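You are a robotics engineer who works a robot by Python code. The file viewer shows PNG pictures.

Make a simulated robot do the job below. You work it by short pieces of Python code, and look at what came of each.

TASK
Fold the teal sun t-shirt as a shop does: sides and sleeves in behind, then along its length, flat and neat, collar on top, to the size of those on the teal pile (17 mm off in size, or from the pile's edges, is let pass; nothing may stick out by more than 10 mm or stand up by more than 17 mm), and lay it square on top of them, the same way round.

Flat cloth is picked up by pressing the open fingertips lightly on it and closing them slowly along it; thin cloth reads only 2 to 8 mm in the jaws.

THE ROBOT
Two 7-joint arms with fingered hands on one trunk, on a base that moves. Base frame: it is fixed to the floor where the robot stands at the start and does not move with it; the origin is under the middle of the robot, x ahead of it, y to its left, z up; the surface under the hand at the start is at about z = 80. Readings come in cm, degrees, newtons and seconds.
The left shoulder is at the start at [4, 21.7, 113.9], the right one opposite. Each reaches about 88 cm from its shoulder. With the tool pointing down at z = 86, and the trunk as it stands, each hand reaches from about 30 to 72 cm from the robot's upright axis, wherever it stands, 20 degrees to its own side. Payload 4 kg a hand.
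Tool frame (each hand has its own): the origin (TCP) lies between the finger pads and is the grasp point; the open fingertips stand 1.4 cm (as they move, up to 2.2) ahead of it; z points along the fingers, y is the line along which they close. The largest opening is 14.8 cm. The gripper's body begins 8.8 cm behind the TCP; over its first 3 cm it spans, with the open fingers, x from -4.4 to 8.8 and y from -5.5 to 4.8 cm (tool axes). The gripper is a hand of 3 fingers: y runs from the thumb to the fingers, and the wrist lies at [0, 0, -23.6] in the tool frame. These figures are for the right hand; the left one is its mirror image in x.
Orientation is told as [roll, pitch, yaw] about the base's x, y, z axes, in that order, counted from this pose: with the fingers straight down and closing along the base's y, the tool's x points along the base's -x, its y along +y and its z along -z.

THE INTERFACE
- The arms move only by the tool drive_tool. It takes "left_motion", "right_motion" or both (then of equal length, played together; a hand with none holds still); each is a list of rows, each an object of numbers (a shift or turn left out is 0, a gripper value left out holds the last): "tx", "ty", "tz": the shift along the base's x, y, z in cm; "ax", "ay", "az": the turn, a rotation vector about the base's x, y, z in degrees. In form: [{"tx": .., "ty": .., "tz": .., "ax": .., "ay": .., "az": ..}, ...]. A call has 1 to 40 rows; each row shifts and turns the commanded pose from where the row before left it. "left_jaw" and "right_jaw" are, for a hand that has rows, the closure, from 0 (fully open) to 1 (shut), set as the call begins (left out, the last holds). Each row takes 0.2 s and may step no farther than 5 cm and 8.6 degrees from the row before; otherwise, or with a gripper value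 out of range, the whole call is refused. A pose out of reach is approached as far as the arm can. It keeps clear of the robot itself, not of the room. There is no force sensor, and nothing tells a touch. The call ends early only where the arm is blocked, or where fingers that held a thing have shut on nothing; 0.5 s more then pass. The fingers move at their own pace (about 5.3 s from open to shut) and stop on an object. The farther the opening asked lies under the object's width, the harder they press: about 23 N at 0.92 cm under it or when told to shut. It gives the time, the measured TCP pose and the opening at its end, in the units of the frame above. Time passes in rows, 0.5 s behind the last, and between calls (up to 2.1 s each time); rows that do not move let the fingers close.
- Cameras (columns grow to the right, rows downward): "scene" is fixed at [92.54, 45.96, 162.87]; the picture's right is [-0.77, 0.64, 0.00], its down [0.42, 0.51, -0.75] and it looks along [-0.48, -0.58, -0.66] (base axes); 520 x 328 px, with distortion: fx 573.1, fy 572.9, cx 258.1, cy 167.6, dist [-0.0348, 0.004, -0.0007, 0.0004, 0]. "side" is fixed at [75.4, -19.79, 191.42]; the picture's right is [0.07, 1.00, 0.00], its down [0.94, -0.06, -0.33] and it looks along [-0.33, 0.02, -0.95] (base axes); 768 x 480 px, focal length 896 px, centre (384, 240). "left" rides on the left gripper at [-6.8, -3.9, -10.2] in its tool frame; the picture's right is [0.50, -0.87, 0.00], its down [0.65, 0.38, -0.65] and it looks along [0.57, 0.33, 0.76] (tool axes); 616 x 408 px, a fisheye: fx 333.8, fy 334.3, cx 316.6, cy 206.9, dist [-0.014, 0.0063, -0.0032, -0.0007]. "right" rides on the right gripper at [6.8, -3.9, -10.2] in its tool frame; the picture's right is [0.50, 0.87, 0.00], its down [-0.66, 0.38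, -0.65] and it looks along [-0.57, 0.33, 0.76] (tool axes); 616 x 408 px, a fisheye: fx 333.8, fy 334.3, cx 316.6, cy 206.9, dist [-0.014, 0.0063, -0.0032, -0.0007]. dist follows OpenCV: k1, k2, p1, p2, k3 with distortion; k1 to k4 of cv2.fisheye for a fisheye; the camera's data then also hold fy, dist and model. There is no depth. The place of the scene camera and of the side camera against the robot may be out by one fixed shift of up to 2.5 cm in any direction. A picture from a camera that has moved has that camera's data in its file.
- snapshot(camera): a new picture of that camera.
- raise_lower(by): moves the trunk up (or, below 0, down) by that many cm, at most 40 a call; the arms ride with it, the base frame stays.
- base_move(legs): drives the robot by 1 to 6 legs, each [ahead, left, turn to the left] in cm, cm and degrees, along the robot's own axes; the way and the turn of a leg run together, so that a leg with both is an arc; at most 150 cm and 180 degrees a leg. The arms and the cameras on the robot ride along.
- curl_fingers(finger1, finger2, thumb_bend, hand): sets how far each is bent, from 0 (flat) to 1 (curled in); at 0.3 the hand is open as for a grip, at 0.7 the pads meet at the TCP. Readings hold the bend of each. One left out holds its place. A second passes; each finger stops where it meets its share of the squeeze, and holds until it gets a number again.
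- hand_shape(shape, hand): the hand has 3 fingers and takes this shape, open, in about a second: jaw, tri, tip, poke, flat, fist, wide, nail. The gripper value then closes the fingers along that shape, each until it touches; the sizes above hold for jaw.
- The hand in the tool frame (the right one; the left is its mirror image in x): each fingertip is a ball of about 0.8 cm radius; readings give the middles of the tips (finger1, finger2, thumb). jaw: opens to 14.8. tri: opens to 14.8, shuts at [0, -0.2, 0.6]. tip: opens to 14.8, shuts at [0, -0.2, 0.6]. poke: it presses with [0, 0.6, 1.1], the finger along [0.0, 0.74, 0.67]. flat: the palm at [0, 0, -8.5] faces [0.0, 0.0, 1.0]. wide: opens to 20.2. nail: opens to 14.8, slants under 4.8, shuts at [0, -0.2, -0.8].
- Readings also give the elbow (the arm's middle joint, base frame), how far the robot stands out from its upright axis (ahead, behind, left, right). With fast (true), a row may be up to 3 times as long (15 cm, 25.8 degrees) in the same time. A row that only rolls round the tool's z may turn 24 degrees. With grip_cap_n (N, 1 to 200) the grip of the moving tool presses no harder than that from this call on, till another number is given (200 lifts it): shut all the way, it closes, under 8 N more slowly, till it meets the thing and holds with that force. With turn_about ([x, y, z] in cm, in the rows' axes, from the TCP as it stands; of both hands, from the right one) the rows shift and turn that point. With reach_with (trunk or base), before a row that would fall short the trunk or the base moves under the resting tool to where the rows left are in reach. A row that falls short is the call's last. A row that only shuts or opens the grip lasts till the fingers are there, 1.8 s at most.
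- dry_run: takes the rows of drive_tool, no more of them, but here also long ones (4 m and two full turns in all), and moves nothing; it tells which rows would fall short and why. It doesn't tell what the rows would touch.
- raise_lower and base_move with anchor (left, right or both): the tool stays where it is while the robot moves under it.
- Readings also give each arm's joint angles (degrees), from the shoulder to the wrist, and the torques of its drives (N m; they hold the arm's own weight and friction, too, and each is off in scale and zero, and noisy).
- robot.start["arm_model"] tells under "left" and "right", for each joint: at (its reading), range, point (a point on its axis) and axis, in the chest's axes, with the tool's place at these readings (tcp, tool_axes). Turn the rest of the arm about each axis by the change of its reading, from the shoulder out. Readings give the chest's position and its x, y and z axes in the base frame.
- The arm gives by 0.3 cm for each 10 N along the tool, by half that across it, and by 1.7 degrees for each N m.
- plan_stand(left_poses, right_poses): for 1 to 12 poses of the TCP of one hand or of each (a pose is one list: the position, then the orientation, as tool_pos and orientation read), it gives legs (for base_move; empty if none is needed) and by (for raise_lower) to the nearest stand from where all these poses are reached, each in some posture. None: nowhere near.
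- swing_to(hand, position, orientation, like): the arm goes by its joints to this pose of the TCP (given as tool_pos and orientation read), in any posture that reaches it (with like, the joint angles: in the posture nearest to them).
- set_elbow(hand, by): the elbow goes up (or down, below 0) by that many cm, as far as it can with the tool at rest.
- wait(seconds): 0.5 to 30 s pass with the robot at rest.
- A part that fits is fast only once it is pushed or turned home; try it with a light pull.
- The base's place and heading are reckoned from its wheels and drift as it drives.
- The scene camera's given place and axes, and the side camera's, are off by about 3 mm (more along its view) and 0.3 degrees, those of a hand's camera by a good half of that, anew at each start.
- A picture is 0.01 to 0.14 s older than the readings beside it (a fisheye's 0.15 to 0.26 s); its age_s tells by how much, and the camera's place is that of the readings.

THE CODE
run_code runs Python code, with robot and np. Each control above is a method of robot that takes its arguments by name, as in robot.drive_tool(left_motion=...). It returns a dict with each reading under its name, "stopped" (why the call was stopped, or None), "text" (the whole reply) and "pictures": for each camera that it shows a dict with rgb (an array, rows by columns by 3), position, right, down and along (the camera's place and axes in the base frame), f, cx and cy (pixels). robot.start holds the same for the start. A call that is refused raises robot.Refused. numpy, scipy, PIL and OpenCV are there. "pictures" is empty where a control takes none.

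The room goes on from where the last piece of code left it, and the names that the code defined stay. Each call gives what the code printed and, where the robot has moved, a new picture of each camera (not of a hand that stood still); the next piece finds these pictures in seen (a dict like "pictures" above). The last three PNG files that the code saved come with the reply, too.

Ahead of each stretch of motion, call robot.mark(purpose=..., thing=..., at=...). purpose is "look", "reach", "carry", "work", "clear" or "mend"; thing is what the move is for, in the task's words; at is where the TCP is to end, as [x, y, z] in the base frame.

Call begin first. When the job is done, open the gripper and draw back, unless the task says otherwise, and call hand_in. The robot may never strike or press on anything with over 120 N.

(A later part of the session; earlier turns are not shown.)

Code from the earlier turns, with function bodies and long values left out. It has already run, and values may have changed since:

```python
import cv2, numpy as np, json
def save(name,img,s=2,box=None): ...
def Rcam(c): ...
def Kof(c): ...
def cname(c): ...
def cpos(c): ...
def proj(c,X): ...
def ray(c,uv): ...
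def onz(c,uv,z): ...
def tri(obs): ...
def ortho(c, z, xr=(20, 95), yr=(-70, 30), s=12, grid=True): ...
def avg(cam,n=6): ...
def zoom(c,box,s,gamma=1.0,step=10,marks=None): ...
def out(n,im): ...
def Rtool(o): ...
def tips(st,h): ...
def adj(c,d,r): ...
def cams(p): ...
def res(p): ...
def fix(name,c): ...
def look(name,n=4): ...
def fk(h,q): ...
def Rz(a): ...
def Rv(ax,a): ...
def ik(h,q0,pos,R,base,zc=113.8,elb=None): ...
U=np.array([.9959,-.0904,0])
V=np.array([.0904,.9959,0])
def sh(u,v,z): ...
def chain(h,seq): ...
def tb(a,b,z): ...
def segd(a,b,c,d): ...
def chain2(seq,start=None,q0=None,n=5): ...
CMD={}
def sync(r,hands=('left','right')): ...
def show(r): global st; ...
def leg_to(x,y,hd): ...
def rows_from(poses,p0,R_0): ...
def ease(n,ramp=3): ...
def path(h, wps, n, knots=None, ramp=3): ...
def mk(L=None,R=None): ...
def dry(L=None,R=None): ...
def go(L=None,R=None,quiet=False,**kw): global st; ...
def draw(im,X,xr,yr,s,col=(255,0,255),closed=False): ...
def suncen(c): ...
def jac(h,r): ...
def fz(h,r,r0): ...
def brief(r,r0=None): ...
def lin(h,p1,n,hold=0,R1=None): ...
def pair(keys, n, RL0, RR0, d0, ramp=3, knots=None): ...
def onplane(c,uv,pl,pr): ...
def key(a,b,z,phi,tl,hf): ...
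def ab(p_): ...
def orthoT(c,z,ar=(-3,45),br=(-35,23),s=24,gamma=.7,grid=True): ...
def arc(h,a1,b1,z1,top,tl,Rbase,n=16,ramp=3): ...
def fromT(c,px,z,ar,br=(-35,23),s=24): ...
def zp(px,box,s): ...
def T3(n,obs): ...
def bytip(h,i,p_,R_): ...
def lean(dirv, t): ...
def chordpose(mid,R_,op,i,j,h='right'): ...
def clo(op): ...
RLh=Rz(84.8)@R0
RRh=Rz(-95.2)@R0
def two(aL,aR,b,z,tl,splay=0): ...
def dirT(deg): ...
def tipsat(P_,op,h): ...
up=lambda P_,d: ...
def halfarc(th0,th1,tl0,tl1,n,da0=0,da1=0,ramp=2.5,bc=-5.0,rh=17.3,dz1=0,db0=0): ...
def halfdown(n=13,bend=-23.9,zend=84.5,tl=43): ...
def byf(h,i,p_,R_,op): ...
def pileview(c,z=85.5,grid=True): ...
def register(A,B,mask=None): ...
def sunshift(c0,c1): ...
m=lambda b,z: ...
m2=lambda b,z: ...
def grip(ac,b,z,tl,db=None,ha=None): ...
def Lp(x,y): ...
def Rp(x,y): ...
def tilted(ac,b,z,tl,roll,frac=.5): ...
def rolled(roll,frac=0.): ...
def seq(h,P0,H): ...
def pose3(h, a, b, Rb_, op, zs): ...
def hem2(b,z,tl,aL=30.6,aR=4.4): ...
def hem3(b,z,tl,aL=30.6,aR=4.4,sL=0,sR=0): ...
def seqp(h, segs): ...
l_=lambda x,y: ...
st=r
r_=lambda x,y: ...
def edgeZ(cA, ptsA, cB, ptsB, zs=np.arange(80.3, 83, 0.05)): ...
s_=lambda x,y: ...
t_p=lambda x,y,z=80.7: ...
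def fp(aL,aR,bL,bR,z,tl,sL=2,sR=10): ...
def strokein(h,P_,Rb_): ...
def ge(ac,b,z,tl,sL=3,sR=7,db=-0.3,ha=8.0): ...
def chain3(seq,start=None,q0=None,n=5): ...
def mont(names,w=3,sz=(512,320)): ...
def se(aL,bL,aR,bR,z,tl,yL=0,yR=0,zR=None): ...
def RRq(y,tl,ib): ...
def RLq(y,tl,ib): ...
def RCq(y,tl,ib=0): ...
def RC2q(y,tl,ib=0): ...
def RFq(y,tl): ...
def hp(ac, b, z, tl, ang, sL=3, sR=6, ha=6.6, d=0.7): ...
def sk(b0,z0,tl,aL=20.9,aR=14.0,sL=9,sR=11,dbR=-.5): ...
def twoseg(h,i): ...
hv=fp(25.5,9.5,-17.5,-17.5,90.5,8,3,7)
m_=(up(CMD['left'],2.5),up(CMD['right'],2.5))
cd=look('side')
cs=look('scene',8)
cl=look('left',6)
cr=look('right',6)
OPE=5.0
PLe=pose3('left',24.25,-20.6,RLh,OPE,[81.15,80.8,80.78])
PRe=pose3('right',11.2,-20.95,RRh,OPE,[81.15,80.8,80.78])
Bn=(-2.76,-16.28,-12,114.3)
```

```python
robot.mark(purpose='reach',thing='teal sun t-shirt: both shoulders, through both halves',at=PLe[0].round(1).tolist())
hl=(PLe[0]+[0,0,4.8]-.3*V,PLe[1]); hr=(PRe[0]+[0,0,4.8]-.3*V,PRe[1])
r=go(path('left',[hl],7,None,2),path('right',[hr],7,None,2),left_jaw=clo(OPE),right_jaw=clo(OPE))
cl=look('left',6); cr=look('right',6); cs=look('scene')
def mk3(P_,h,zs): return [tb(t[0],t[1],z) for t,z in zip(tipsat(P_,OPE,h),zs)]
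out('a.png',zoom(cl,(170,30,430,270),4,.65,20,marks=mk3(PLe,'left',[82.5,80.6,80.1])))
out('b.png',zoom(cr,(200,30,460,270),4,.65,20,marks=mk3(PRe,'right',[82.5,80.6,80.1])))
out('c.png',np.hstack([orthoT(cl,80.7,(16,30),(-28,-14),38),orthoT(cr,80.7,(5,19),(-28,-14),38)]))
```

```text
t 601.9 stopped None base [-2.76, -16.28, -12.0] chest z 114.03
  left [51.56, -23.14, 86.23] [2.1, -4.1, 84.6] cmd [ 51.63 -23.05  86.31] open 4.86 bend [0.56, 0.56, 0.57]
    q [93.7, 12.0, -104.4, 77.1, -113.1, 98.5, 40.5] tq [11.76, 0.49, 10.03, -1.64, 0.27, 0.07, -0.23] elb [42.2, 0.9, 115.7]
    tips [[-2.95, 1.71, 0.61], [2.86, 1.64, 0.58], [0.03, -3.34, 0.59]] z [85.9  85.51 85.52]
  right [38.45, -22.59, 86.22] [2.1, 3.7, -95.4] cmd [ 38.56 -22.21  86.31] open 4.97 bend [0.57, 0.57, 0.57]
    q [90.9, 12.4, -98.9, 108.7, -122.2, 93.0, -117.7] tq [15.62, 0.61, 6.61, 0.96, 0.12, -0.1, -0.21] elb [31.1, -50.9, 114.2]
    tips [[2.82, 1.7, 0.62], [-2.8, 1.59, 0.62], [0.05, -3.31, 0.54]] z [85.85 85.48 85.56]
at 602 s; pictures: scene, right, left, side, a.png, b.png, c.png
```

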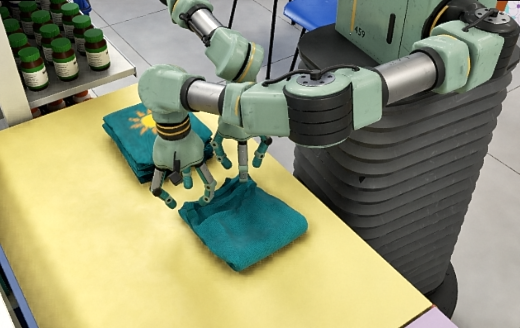

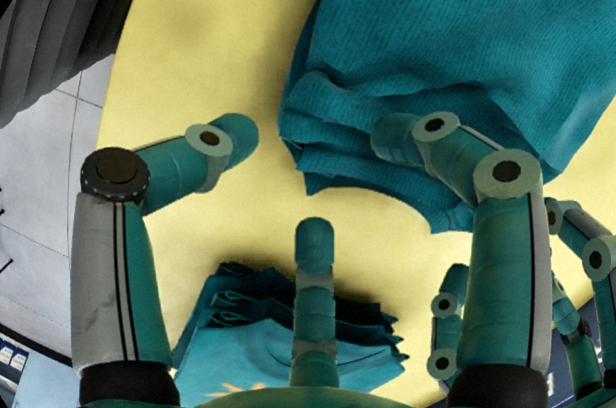

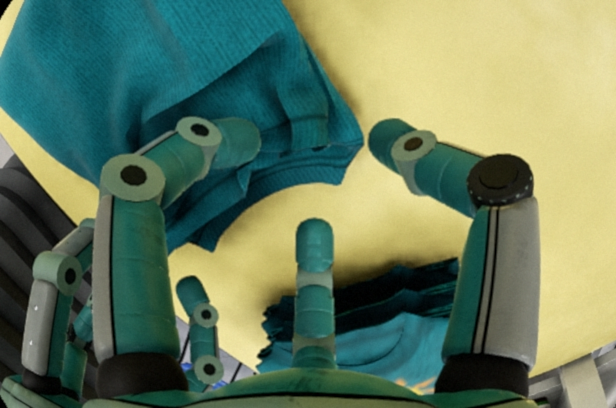

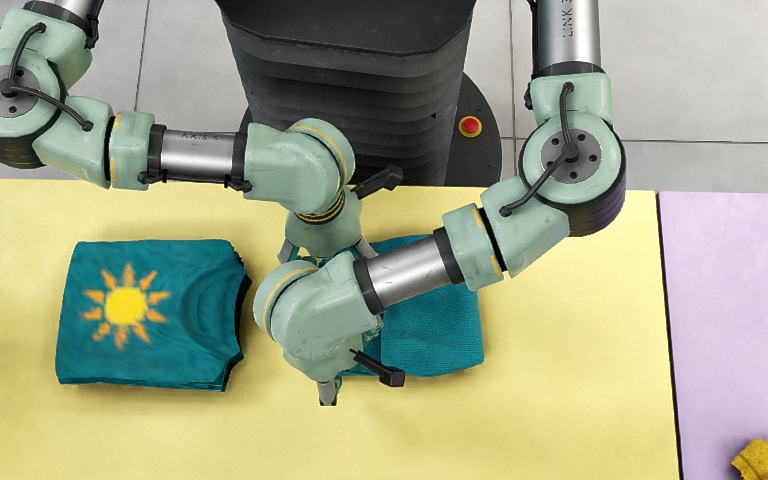

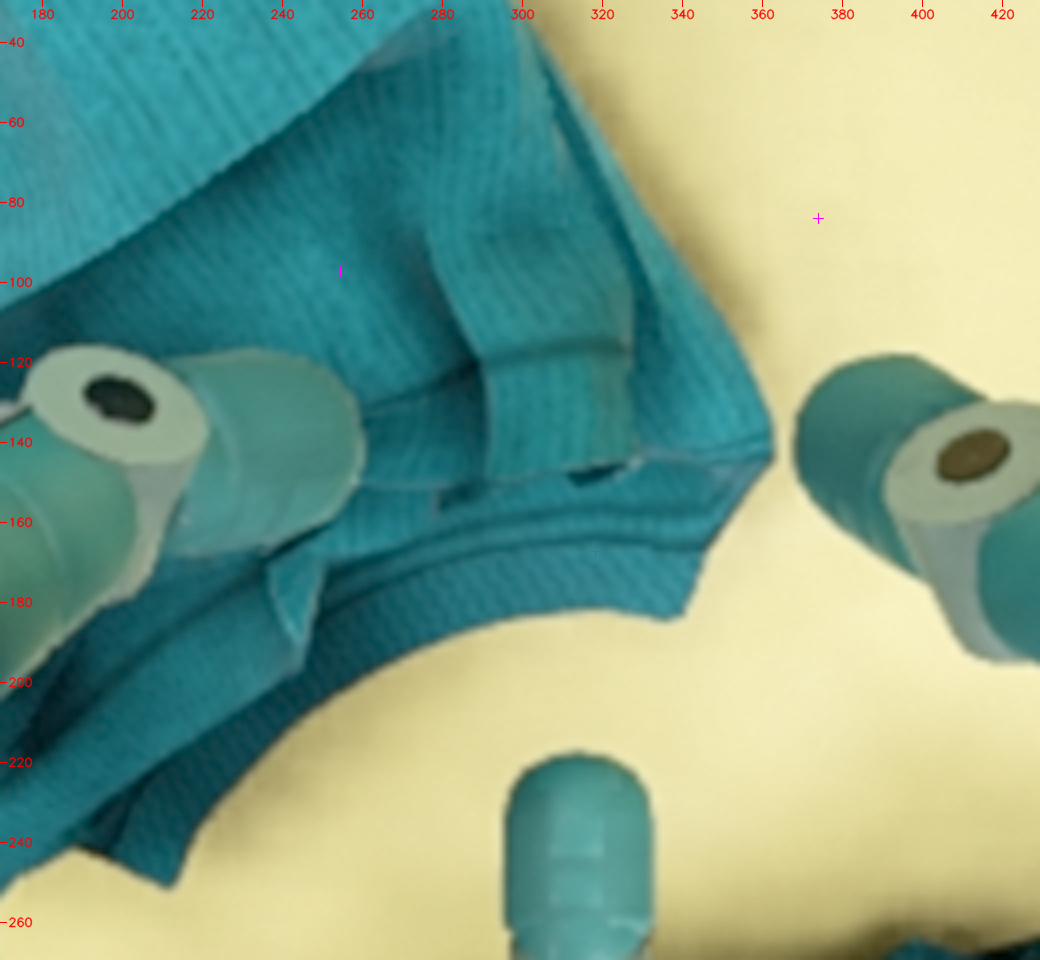

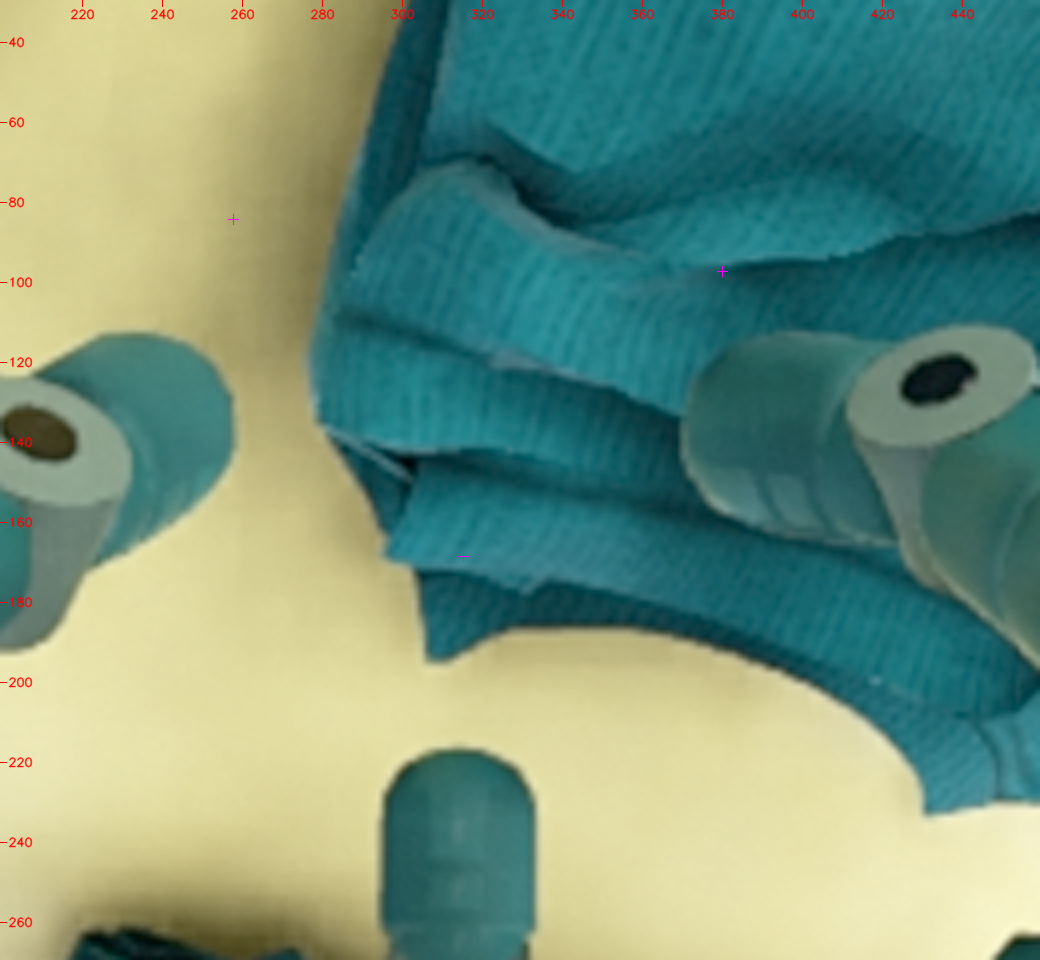

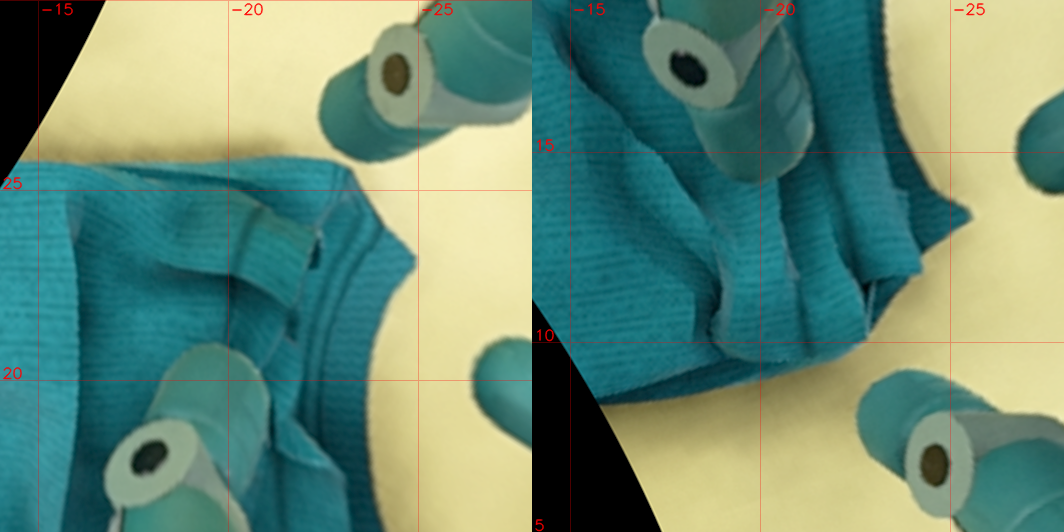

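```python
PLe=pose3('left',24.25,-20.5,RLh,OPE,[81.15,80.82,80.8]); PRe=pose3('right',11.3,-20.65,RRh,OPE,[81.15,80.85,80.82])
ml=(PLe[0]+[0,0,1.5]-.35*V,PLe[1]); mr=(PRe[0]+[0,0,1.5]-.45*V,PRe[1])
r=go(path('left',[ml,PLe],9,[0,.6,1],2),path('right',[mr,PRe],9,[0,.6,1],2))
for h in('left','right'): print(np.array([ab(t) for t in tips(st,h)]))
cl=look('left',4); cr=look('right',4); cs=look('scene')
out('a.png',zoom(cl,(170,50,450,290),3.8,.65,20))
out('b.png',zoom(cr,(170,50,450,290),3.8,.65,20))
out('c.png',zoom(cs,(160,150,330,290),6,.7,10))
```

```text
t 604.3 stopped None base [-2.76, -16.29, -12.0] chest z 114.04
  left [51.6, -22.75, 81.84] [1.8, -3.9, 84.7] cmd [ 51.67 -22.64  81.52] open 4.91 bend [0.57, 0.56, 0.57]
    q [89.1, 12.1, -105.3, 75.9, -115.1, 94.5, 41.9] tq [9.52, 0.08, 7.03, -1.3, 0.12, 0.01, -0.22] elb [42.3, 1.0, 112.8]
    tips [[-2.85, 1.58, 0.44], [2.86, 1.64, 0.58], [0.03, -3.34, 0.59]] z [81.64 81.12 81.14]
  right [38.68, -22.0, 81.94] [2.2, 3.7, -95.4] cmd [ 38.71 -21.62  81.54] open 4.98 bend [0.58, 0.57, 0.57]
    q [86.6, 10.9, -101.9, 105.8, -125.6, 89.5, -116.5] tq [11.94, -0.36, 3.55, 1.05, 0.34, 0.02, -0.25] elb [31.3, -50.0, 111.4]
    tips [[2.61, 1.64, 0.49], [-2.8, 1.59, 0.62], [0.05, -3.31, 0.54]] z [81.68 81.2  81.28]
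[[ 22.63 -17.77  81.64]
 [ 22.55 -23.46  81.12]
 [ 27.54 -20.63  81.14]]
[[ 12.95 -18.44  81.68]
 [ 12.88 -23.83  81.2 ]
 [  7.99 -20.96  81.28]]
at 604 s; pictures: scene, right, left, side, a.png, b.png, c.png
```

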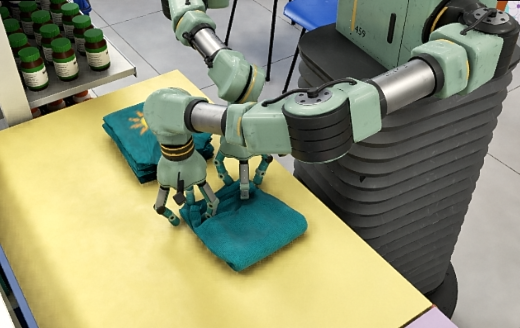

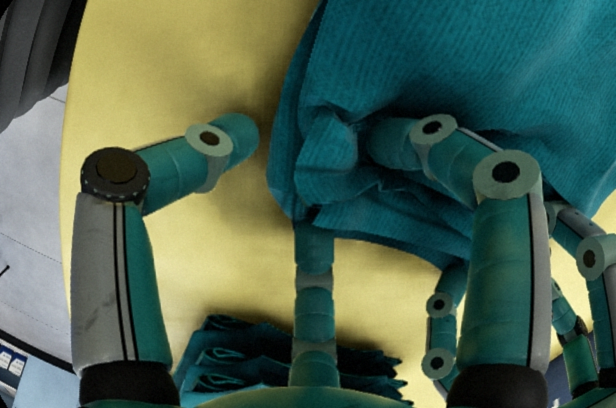

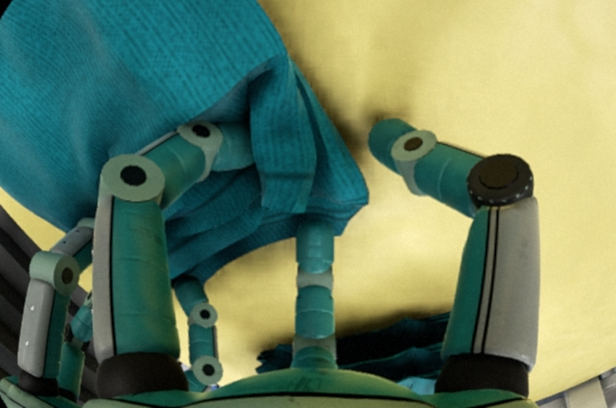

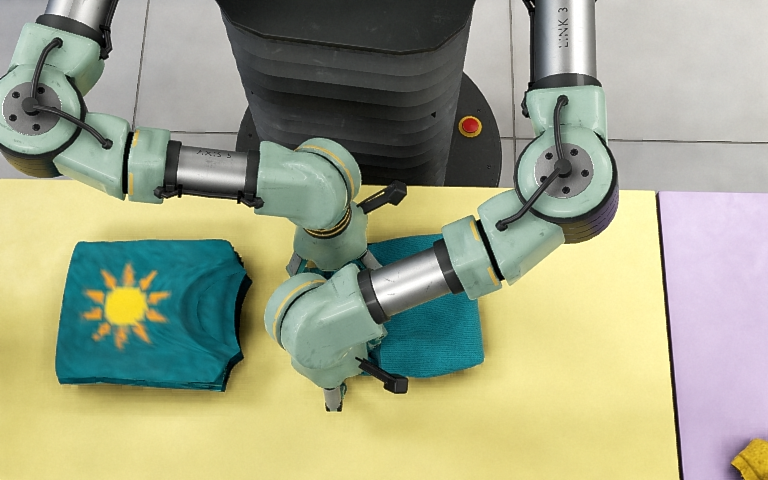

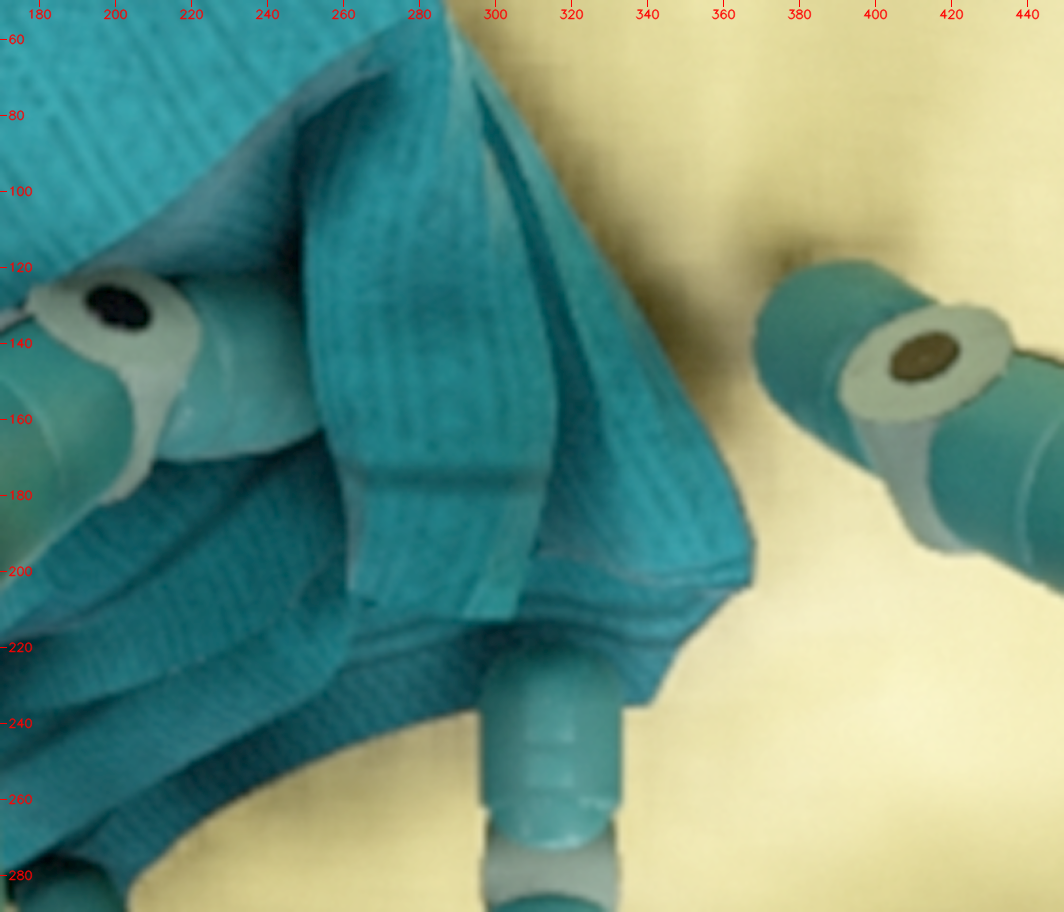

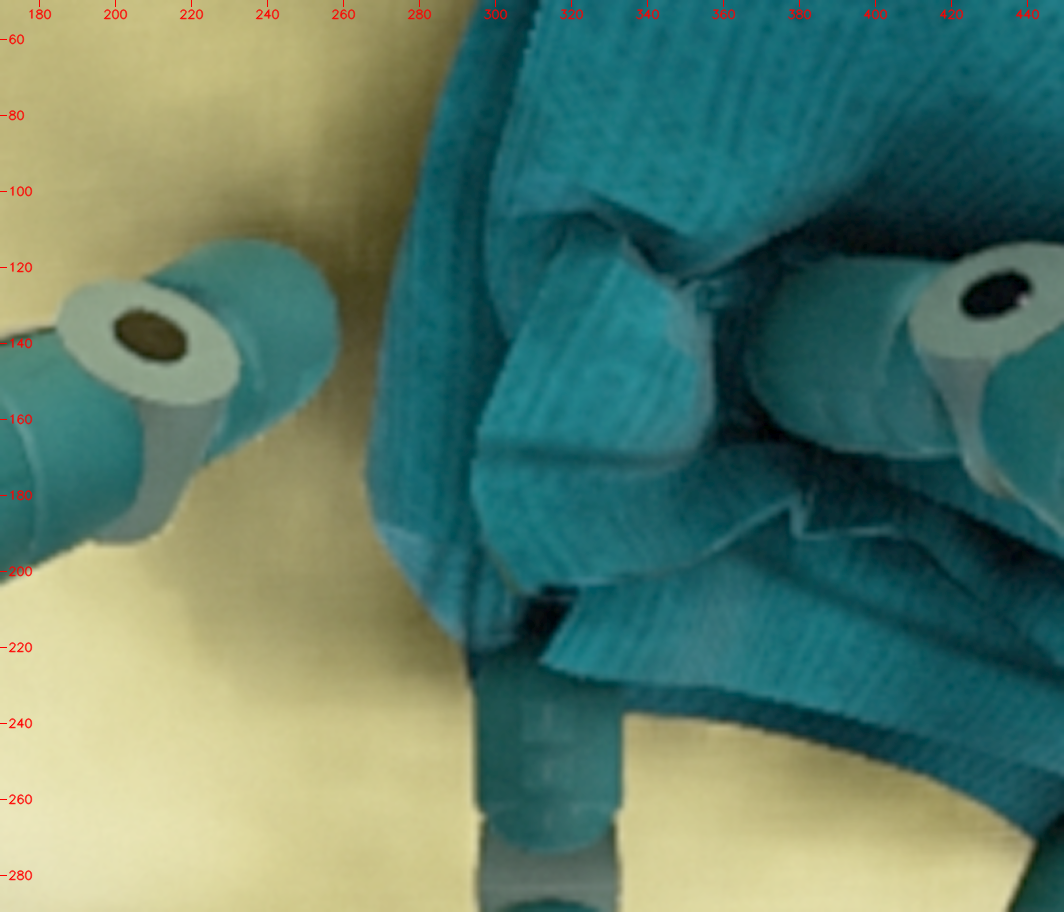

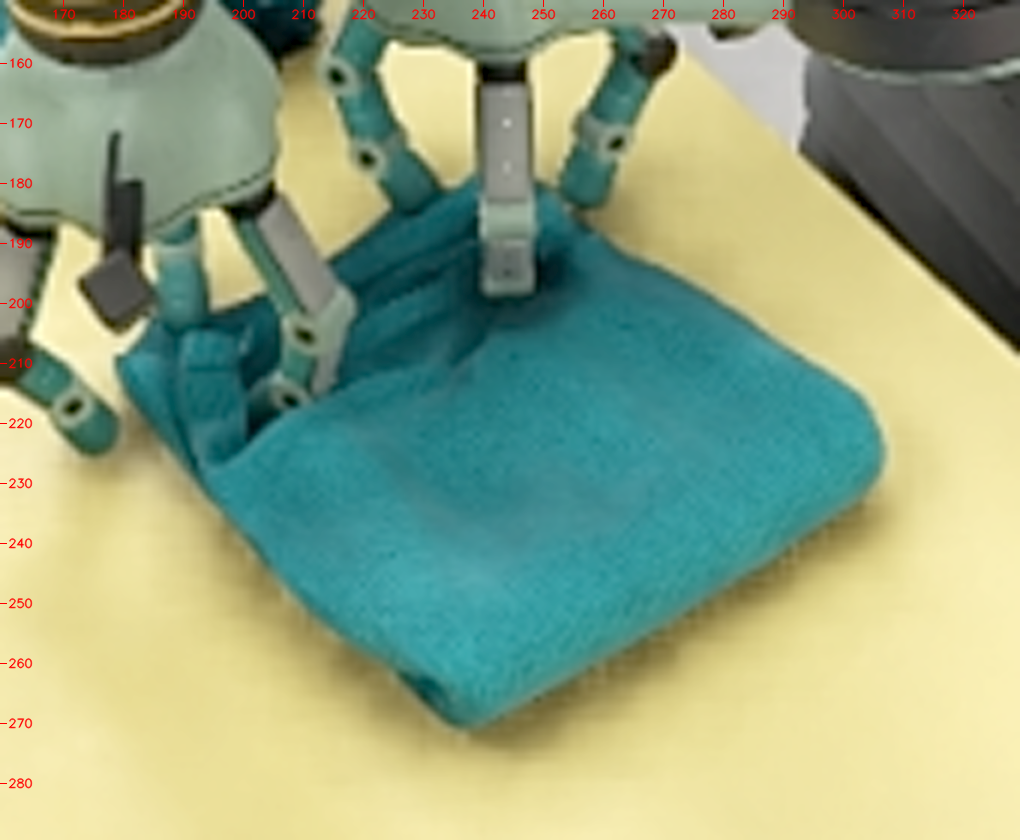

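```python
cenL=(24.25,-20.5); cenR=(11.3,-20.65)
def ep(h,op):
    c_=cenL if h=='left' else cenR; Rb_=RLh if h=='left' else RRh
    k=np.clip((5-op)/3.6,0,1)
    zs=[81.35+.15*k,80.76+.1*k,80.8+.1*k] if h=='left' else [81.4+.15*k,80.76+.1*k,80.78+.1*k]
    return pose3(h,c_[0],c_[1],Rb_,max(op,1.4),zs)
robot.mark(purpose='work',thing='teal sun t-shirt: both shoulders, through both halves',at=ep('left',1.4)[0].round(1).tolist())
r=go(path('left',[ep('left',5)],2,None,1),path('right',[ep('right',5)],2,None,1))
ops=[5-.56*(i+1) for i in range(10)]
r=go([ep('left',o_) for o_ in ops],[ep('right',o_) for o_ in ops],left_jaw=1,right_jaw=1)
for h in('left','right'): print(np.array([ab(t) for t in tips(st,h)]))
cl=look('left',4); cr=look('right',4); cs=look('scene')
out('a.png',zoom(cl,(170,50,450,290),3.8,.65,20))
out('b.png',zoom(cr,(170,50,450,290),3.8,.65,20))
out('c.png',zoom(cs,(160,150,330,290),6,.7,10))
```

```text
t 605.5 stopped None base [-2.76, -16.28, -12.0] chest z 114.03
  left [51.6, -22.89, 81.85] [3.0, -6.3, 84.1] cmd [ 51.67 -22.67  81.57] open 4.8 bend [0.56, 0.57, 0.57]
    q [89.7, 9.8, -106.8, 72.8, -114.3, 96.7, 39.3] tq [9.73, 0.05, 6.46, -0.89, 0.06, 0.12, -0.14] elb [42.1, -0.5, 113.0]
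    tips [[-2.93, 1.7, 0.67], [2.86, 1.54, 0.58], [0.03, -3.34, 0.59]] z [81.59 81.04 81.09]
  right [38.62, -22.13, 81.92] [3.7, 7.0, -95.2] cmd [ 38.69 -21.65  81.58] open 5.0 bend [0.55, 0.57, 0.57]
    q [85.5, 13.4, -100.9, 108.6, -127.5, 87.0, -114.9] tq [11.97, -1.4, 3.9, 0.85, 0.36, -0.2, -0.21] elb [30.7, -51.5, 110.7]
    tips [[3.13, 1.75, 0.58], [-2.75, 1.59, 0.48], [0.05, -3.31, 0.54]] z [81.84 81.21 81.18]
t 608.2 stopped None base [-2.76, -16.28, -12.0] chest z 114.03
  left [51.62, -22.88, 81.81] [7.1, -14.6, 83.6] cmd [ 51.71 -22.76  81.66] open 0.0 bend [0.66, 0.68, 0.7]
    q [90.5, 2.0, -112.4, 61.0, -111.9, 105.1, 30.5] tq [10.89, 0.26, 6.5, -1.68, -0.14, -0.09, -0.11] elb [41.2, -5.3, 113.3]
    tips [[-1.05, 0.86, 0.66], [0.93, 0.78, 0.58], [0.01, -0.51, 0.71]] z [81.54 81.11 81.06]
  right [38.6, -22.16, 81.78] [8.6, 15.5, -94.3] cmd [ 38.64 -21.74  81.67] open 0.57 bend [0.66, 0.69, 0.7]
    q [81.6, 19.7, -98.8, 115.4, -134.3, 80.0, -110.1] tq [12.95, 0.51, 4.59, 2.1, 0.33, 0.08, -0.2] elb [28.8, -55.1, 108.5]
    tips [[1.59, 0.85, 0.29], [-0.8, 0.92, 0.62], [0.02, -0.34, 0.56]] z [82.05 81.11 81.2 ]
[[ 23.34 -19.6   81.54]
 [ 23.39 -21.53  81.11]
 [ 24.67 -20.6   81.06]]
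[[ 12.07 -19.64  82.05]
 [ 12.23 -21.86  81.11]
 [ 10.96 -21.06  81.2 ]]
at 608 s; pictures: scene, right, left, side, a.png, b.png, c.png
```

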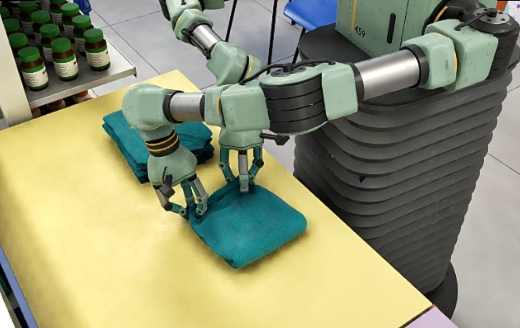

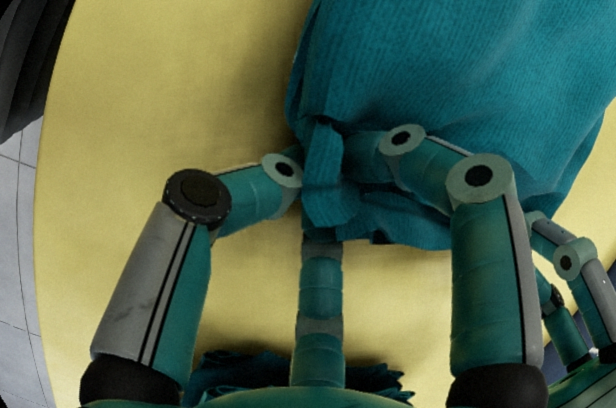

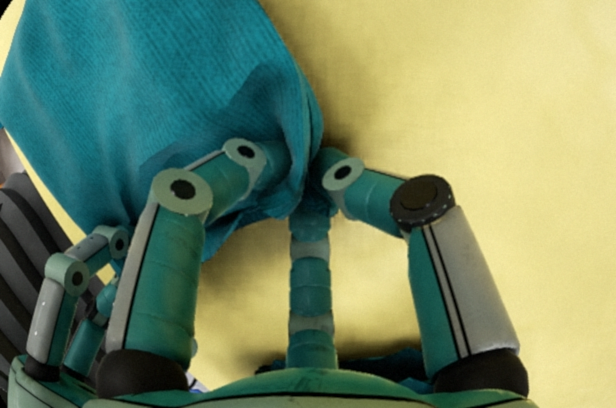

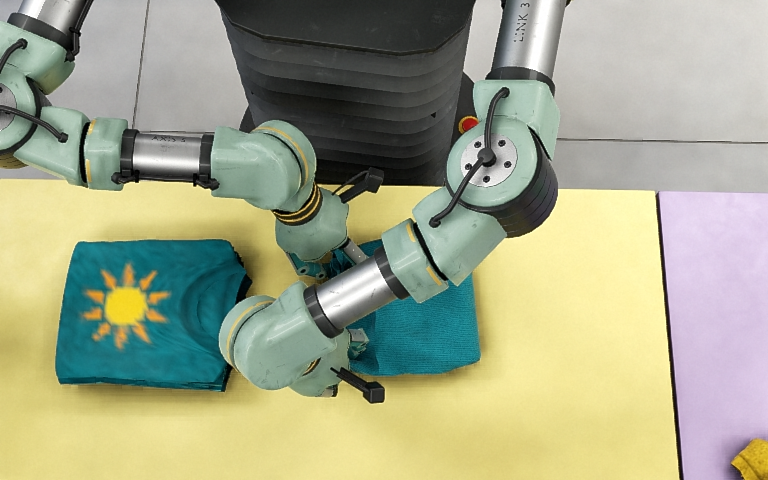

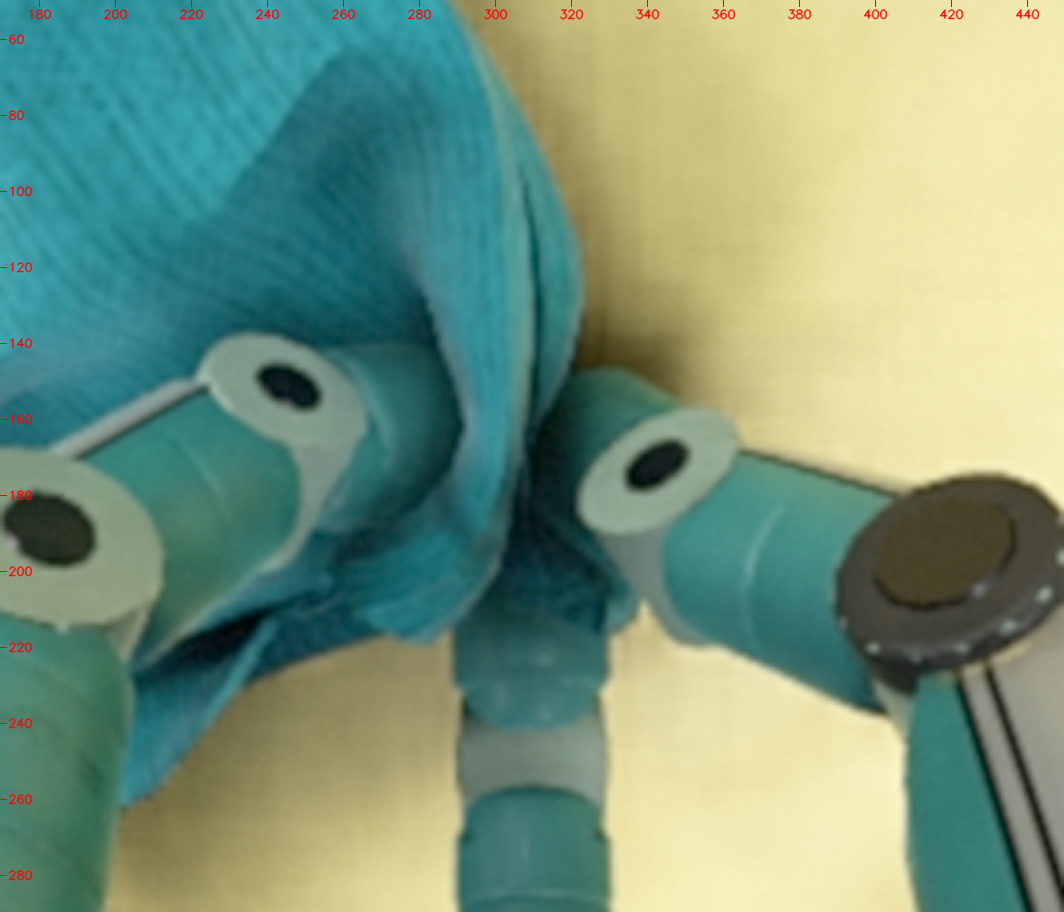

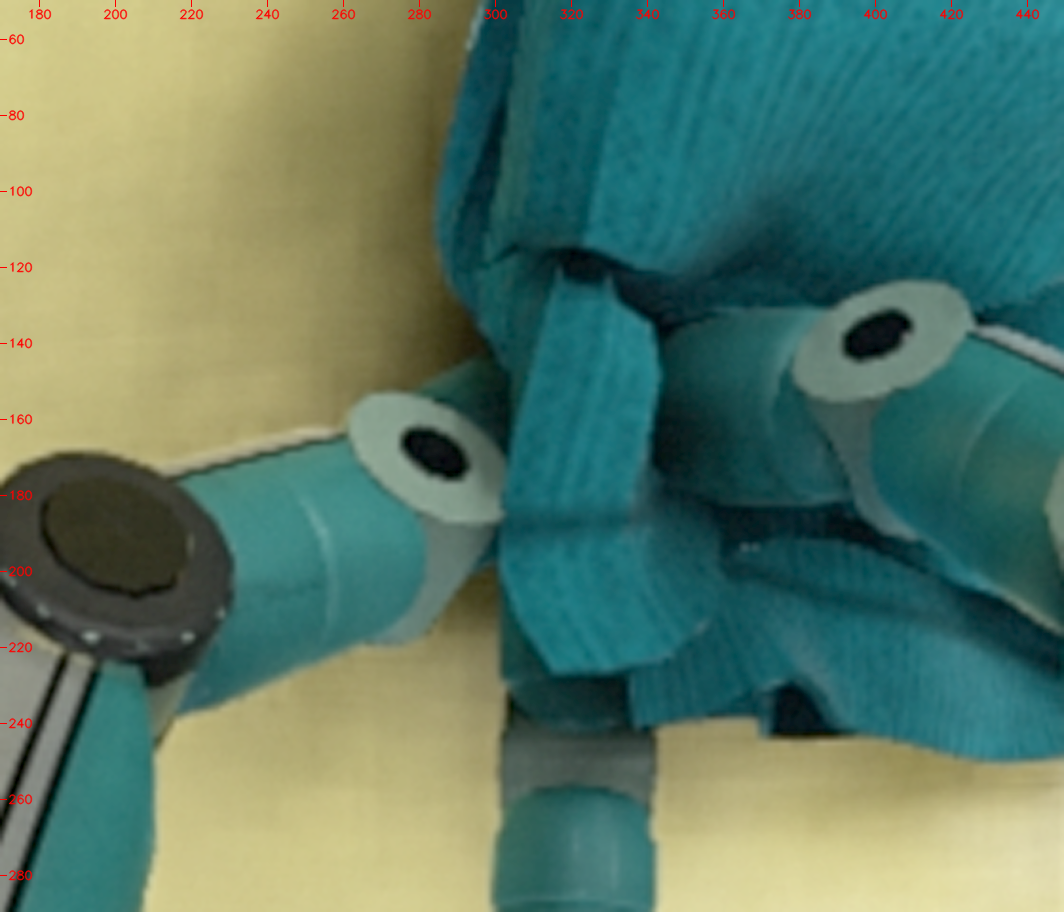

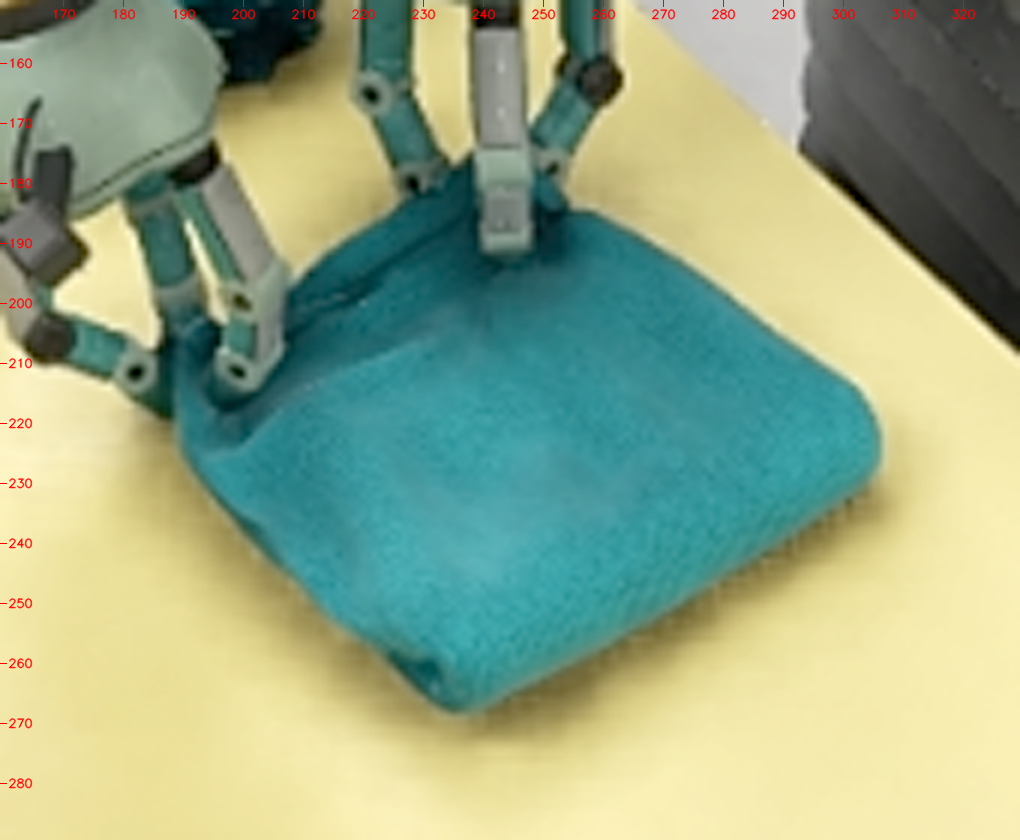

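```python
k1=fp(24.3,11.3,-20.3,-20.6,87.5,8,5,7)
robot.mark(purpose='carry',thing='teal sun t-shirt',at=k1[0][0].round(1).tolist())
r=go(path('left',[k1[0]],9,None,2.5),path('right',[k1[1]],9,None,2.5))
cl=look('left',4); cr=look('right',4); cs=look('scene')
out('a.png',zoom(cl,(120,20,480,300),3,.65,20))
out('b.png',zoom(cr,(150,20,510,300),3,.65,20))
out('c.png',zoom(cs,(160,130,330,280),6,.7,10))
```

```text
t 611.3 stopped None base [-2.76, -16.28, -12.0] chest z 114.2
  left [51.65, -22.49, 87.41] [4.9, -8.5, 84.5] cmd [ 51.72 -22.41  87.5 ] open 0.0 bend [0.67, 0.68, 0.7]
    q [95.8, 9.0, -107.4, 72.0, -110.6, 103.6, 35.1] tq [12.19, -0.22, 9.64, -2.19, 0.06, 0.0, -0.16] elb [42.0, -1.0, 117.1]
    tips [[-1.05, 0.86, 0.66], [0.93, 0.78, 0.58], [0.01, -0.51, 0.71]] z [86.99 86.77 86.67]
  right [38.67, -21.82, 87.42] [6.9, 8.2, -95.2] cmd [ 38.74 -21.54  87.5 ] open 0.5 bend [0.65, 0.68, 0.7]
    q [90.2, 14.5, -96.9, 113.7, -127.1, 90.5, -112.5] tq [14.95, -0.46, 6.4, 0.9, 0.13, -0.02, -0.16] elb [30.7, -52.2, 114.1]
    tips [[1.57, 0.85, 0.35], [-0.8, 0.92, 0.62], [0.03, -0.54, 0.63]] z [87.4  86.81 86.74]
at 611 s; pictures: scene, right, left, side, a.png, b.png, c.png
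```

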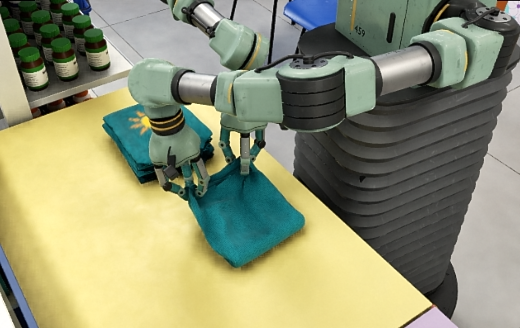

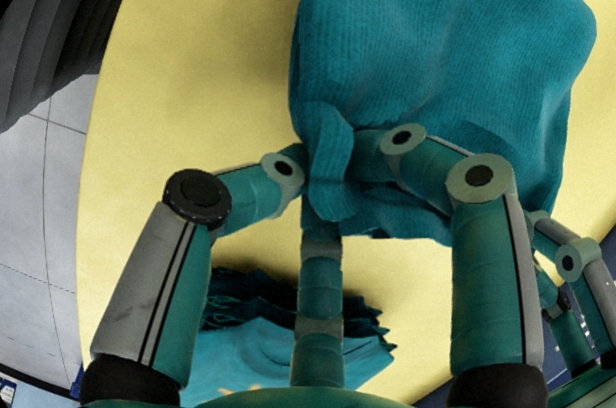

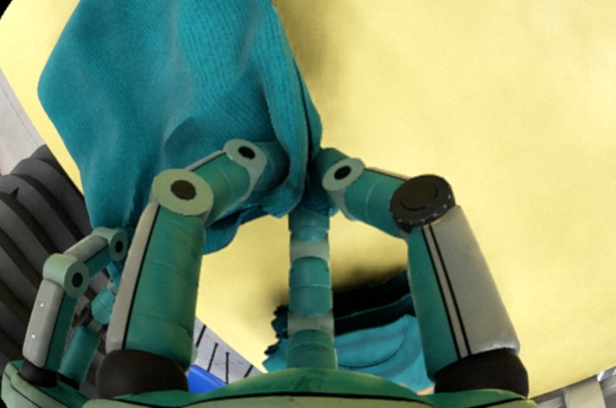

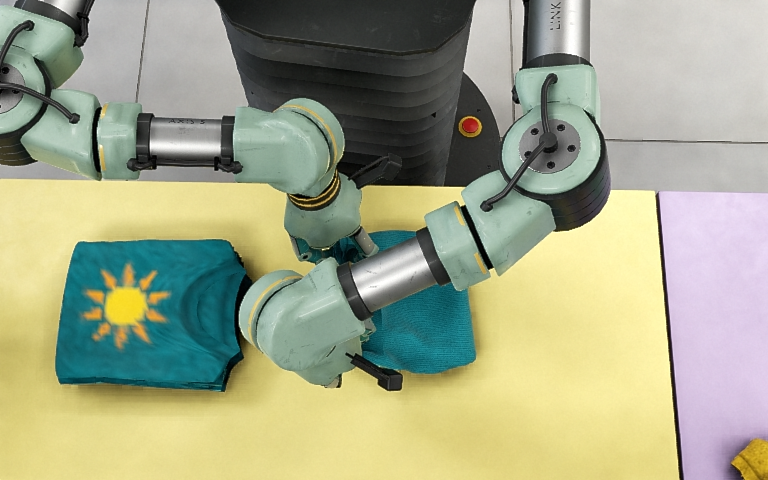

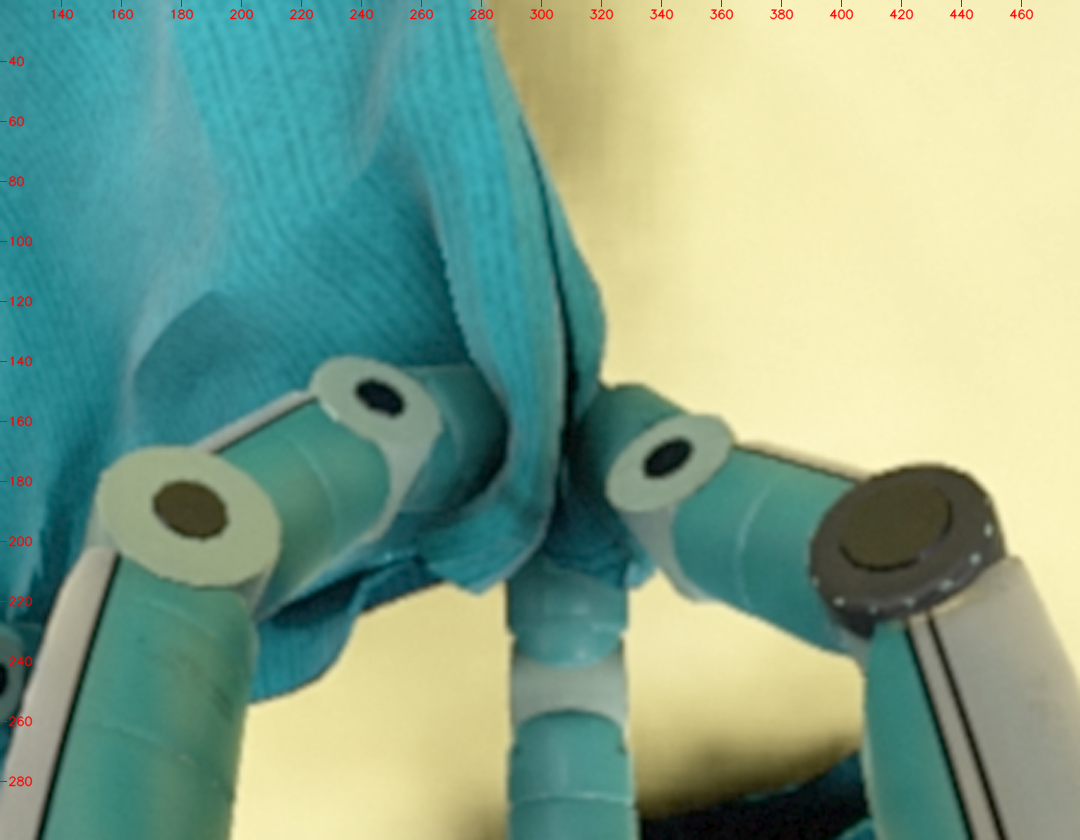

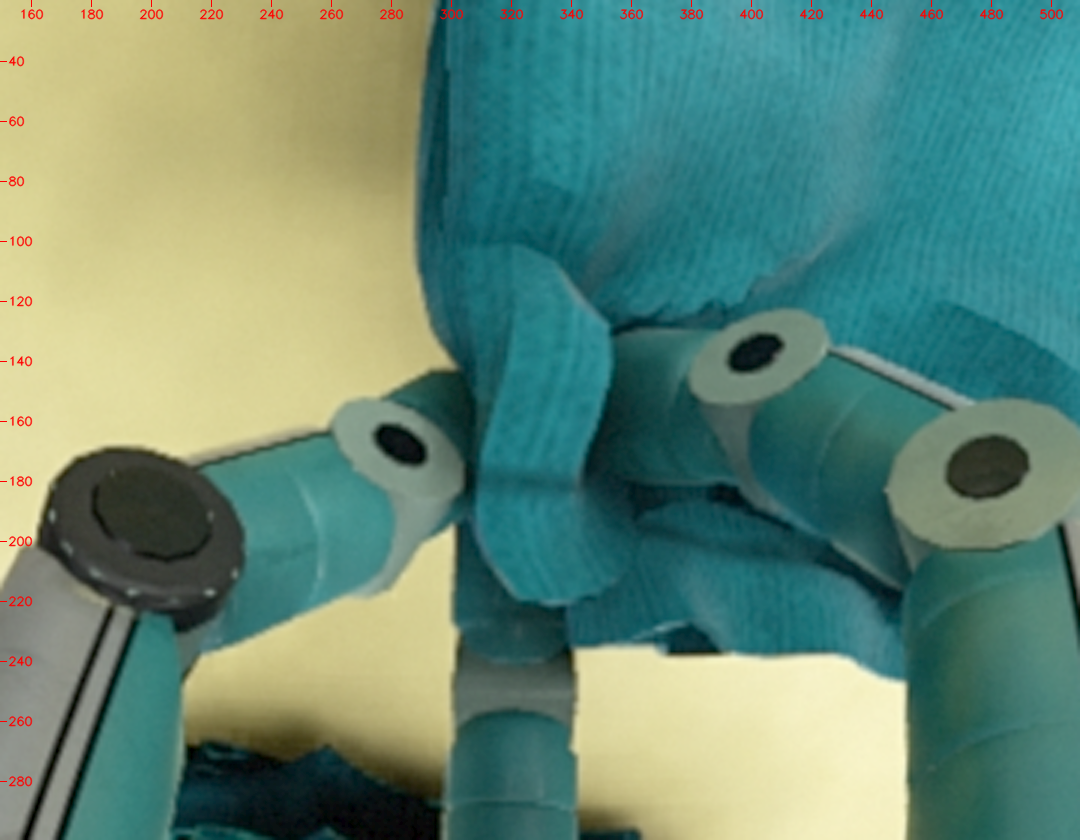

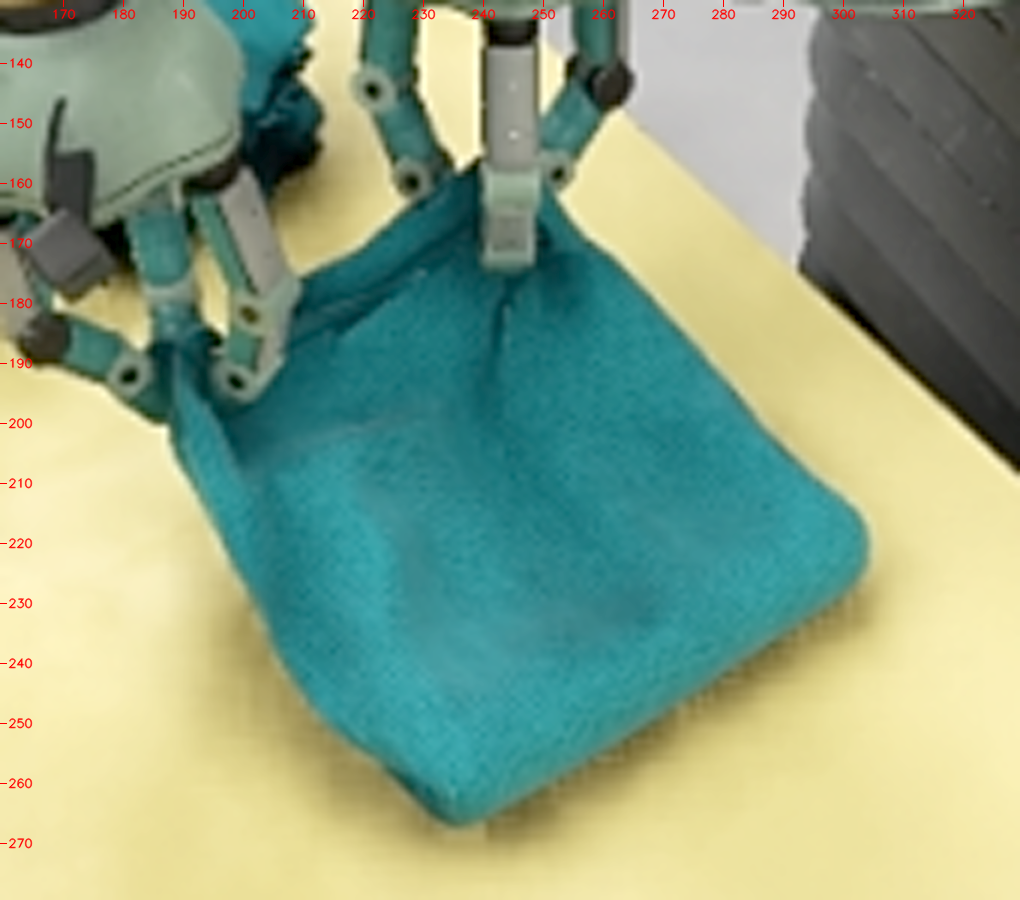

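```python
def gp(ac,b,z,tl,db=0.,dz=0.,ha=6.5,sL=4,sR=7):
    return (tb(ac+ha,b+db,z+dz),lean(V,tl)@lean(-U,sL)@RLh),(tb(ac-ha,b-db,z-dz),lean(V,tl)@lean(U,sR)@RRh)
k2=gp(18.0,-19.5,97,3,.1,.1); k3=gp(18.6,-22.5,107.5,-5,0,.25)
L=path('left',[k2[0],k3[0]],21,[0,.47,1],3); R=path('right',[k2[1],k3[1]],21,[0,.47,1],3)
d_=robot.dry_run(**mk(L,R))['text']; print(d_[:300])
if d_.startswith('every'):
    robot.mark(purpose='carry',thing='teal sun t-shirt',at=k3[0][0].round(1).tolist())
    r=go(L,R)
    cl=look('left',4); cr=look('right',4); cs=look('scene'); cd=look('side')
    out('a.png',zoom(cl,(120,0,480,300),3,.65,20))
    out('b.png',zoom(cr,(150,0,510,300),3,.65,20))
    out('c.png',zoom(cs,(140,50,330,230),5.5,.7,10))
```

```text
every row is in reach
left fingertips at the last pose, as now bent (base frame): [[51.4, -23.6, 106.9], [51.3, -25.6, 107.2], [52.7, -24.8, 106.9]]
right fingertips at the last pose, as now bent (base frame): [[40.3, -22.3, 106.8], [40.1, -24.7, 106.8], [38.8, -23.8, 106.4]]
t 615.8 stopped None base [-2.76, -16.28, -12.0] chest z 114.36
  left [52.24, -24.77, 107.68] [3.8, 4.4, 84.4] cmd [ 52.31 -24.68 107.75] open 0.0 bend [0.67, 0.68, 0.7]
    q [112.6, 11.6, -99.2, 66.6, -100.0, 113.4, 23.6] tq [12.17, 0.37, 8.96, -3.59, 0.2, -0.01, -0.21] elb [39.7, 1.1, 128.0]
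    tips [[-1.05, 0.86, 0.66], [0.93, 0.78, 0.58], [0.01, -0.51, 0.71]] z [107.   107.23 106.94]
  right [39.26, -23.77, 107.21] [7.0, -4.7, -95.2] cmd [ 39.37 -23.5  107.25] open 0.49 bend [0.65, 0.68, 0.7]
    q [116.9, 9.4, -92.1, 101.6, -107.4, 111.1, -132.2] tq [15.09, 2.23, 5.71, -1.61, 0.26, 0.18, -0.31] elb [28.0, -48.2, 130.8]
    tips [[1.63, 1.01, 0.36], [-0.87, 0.89, 0.63], [0.03, -0.54, 0.63]] z [106.84 106.77 106.52]
at 616 s; pictures: scene, right, left, side, a.png, b.png, c.png
```

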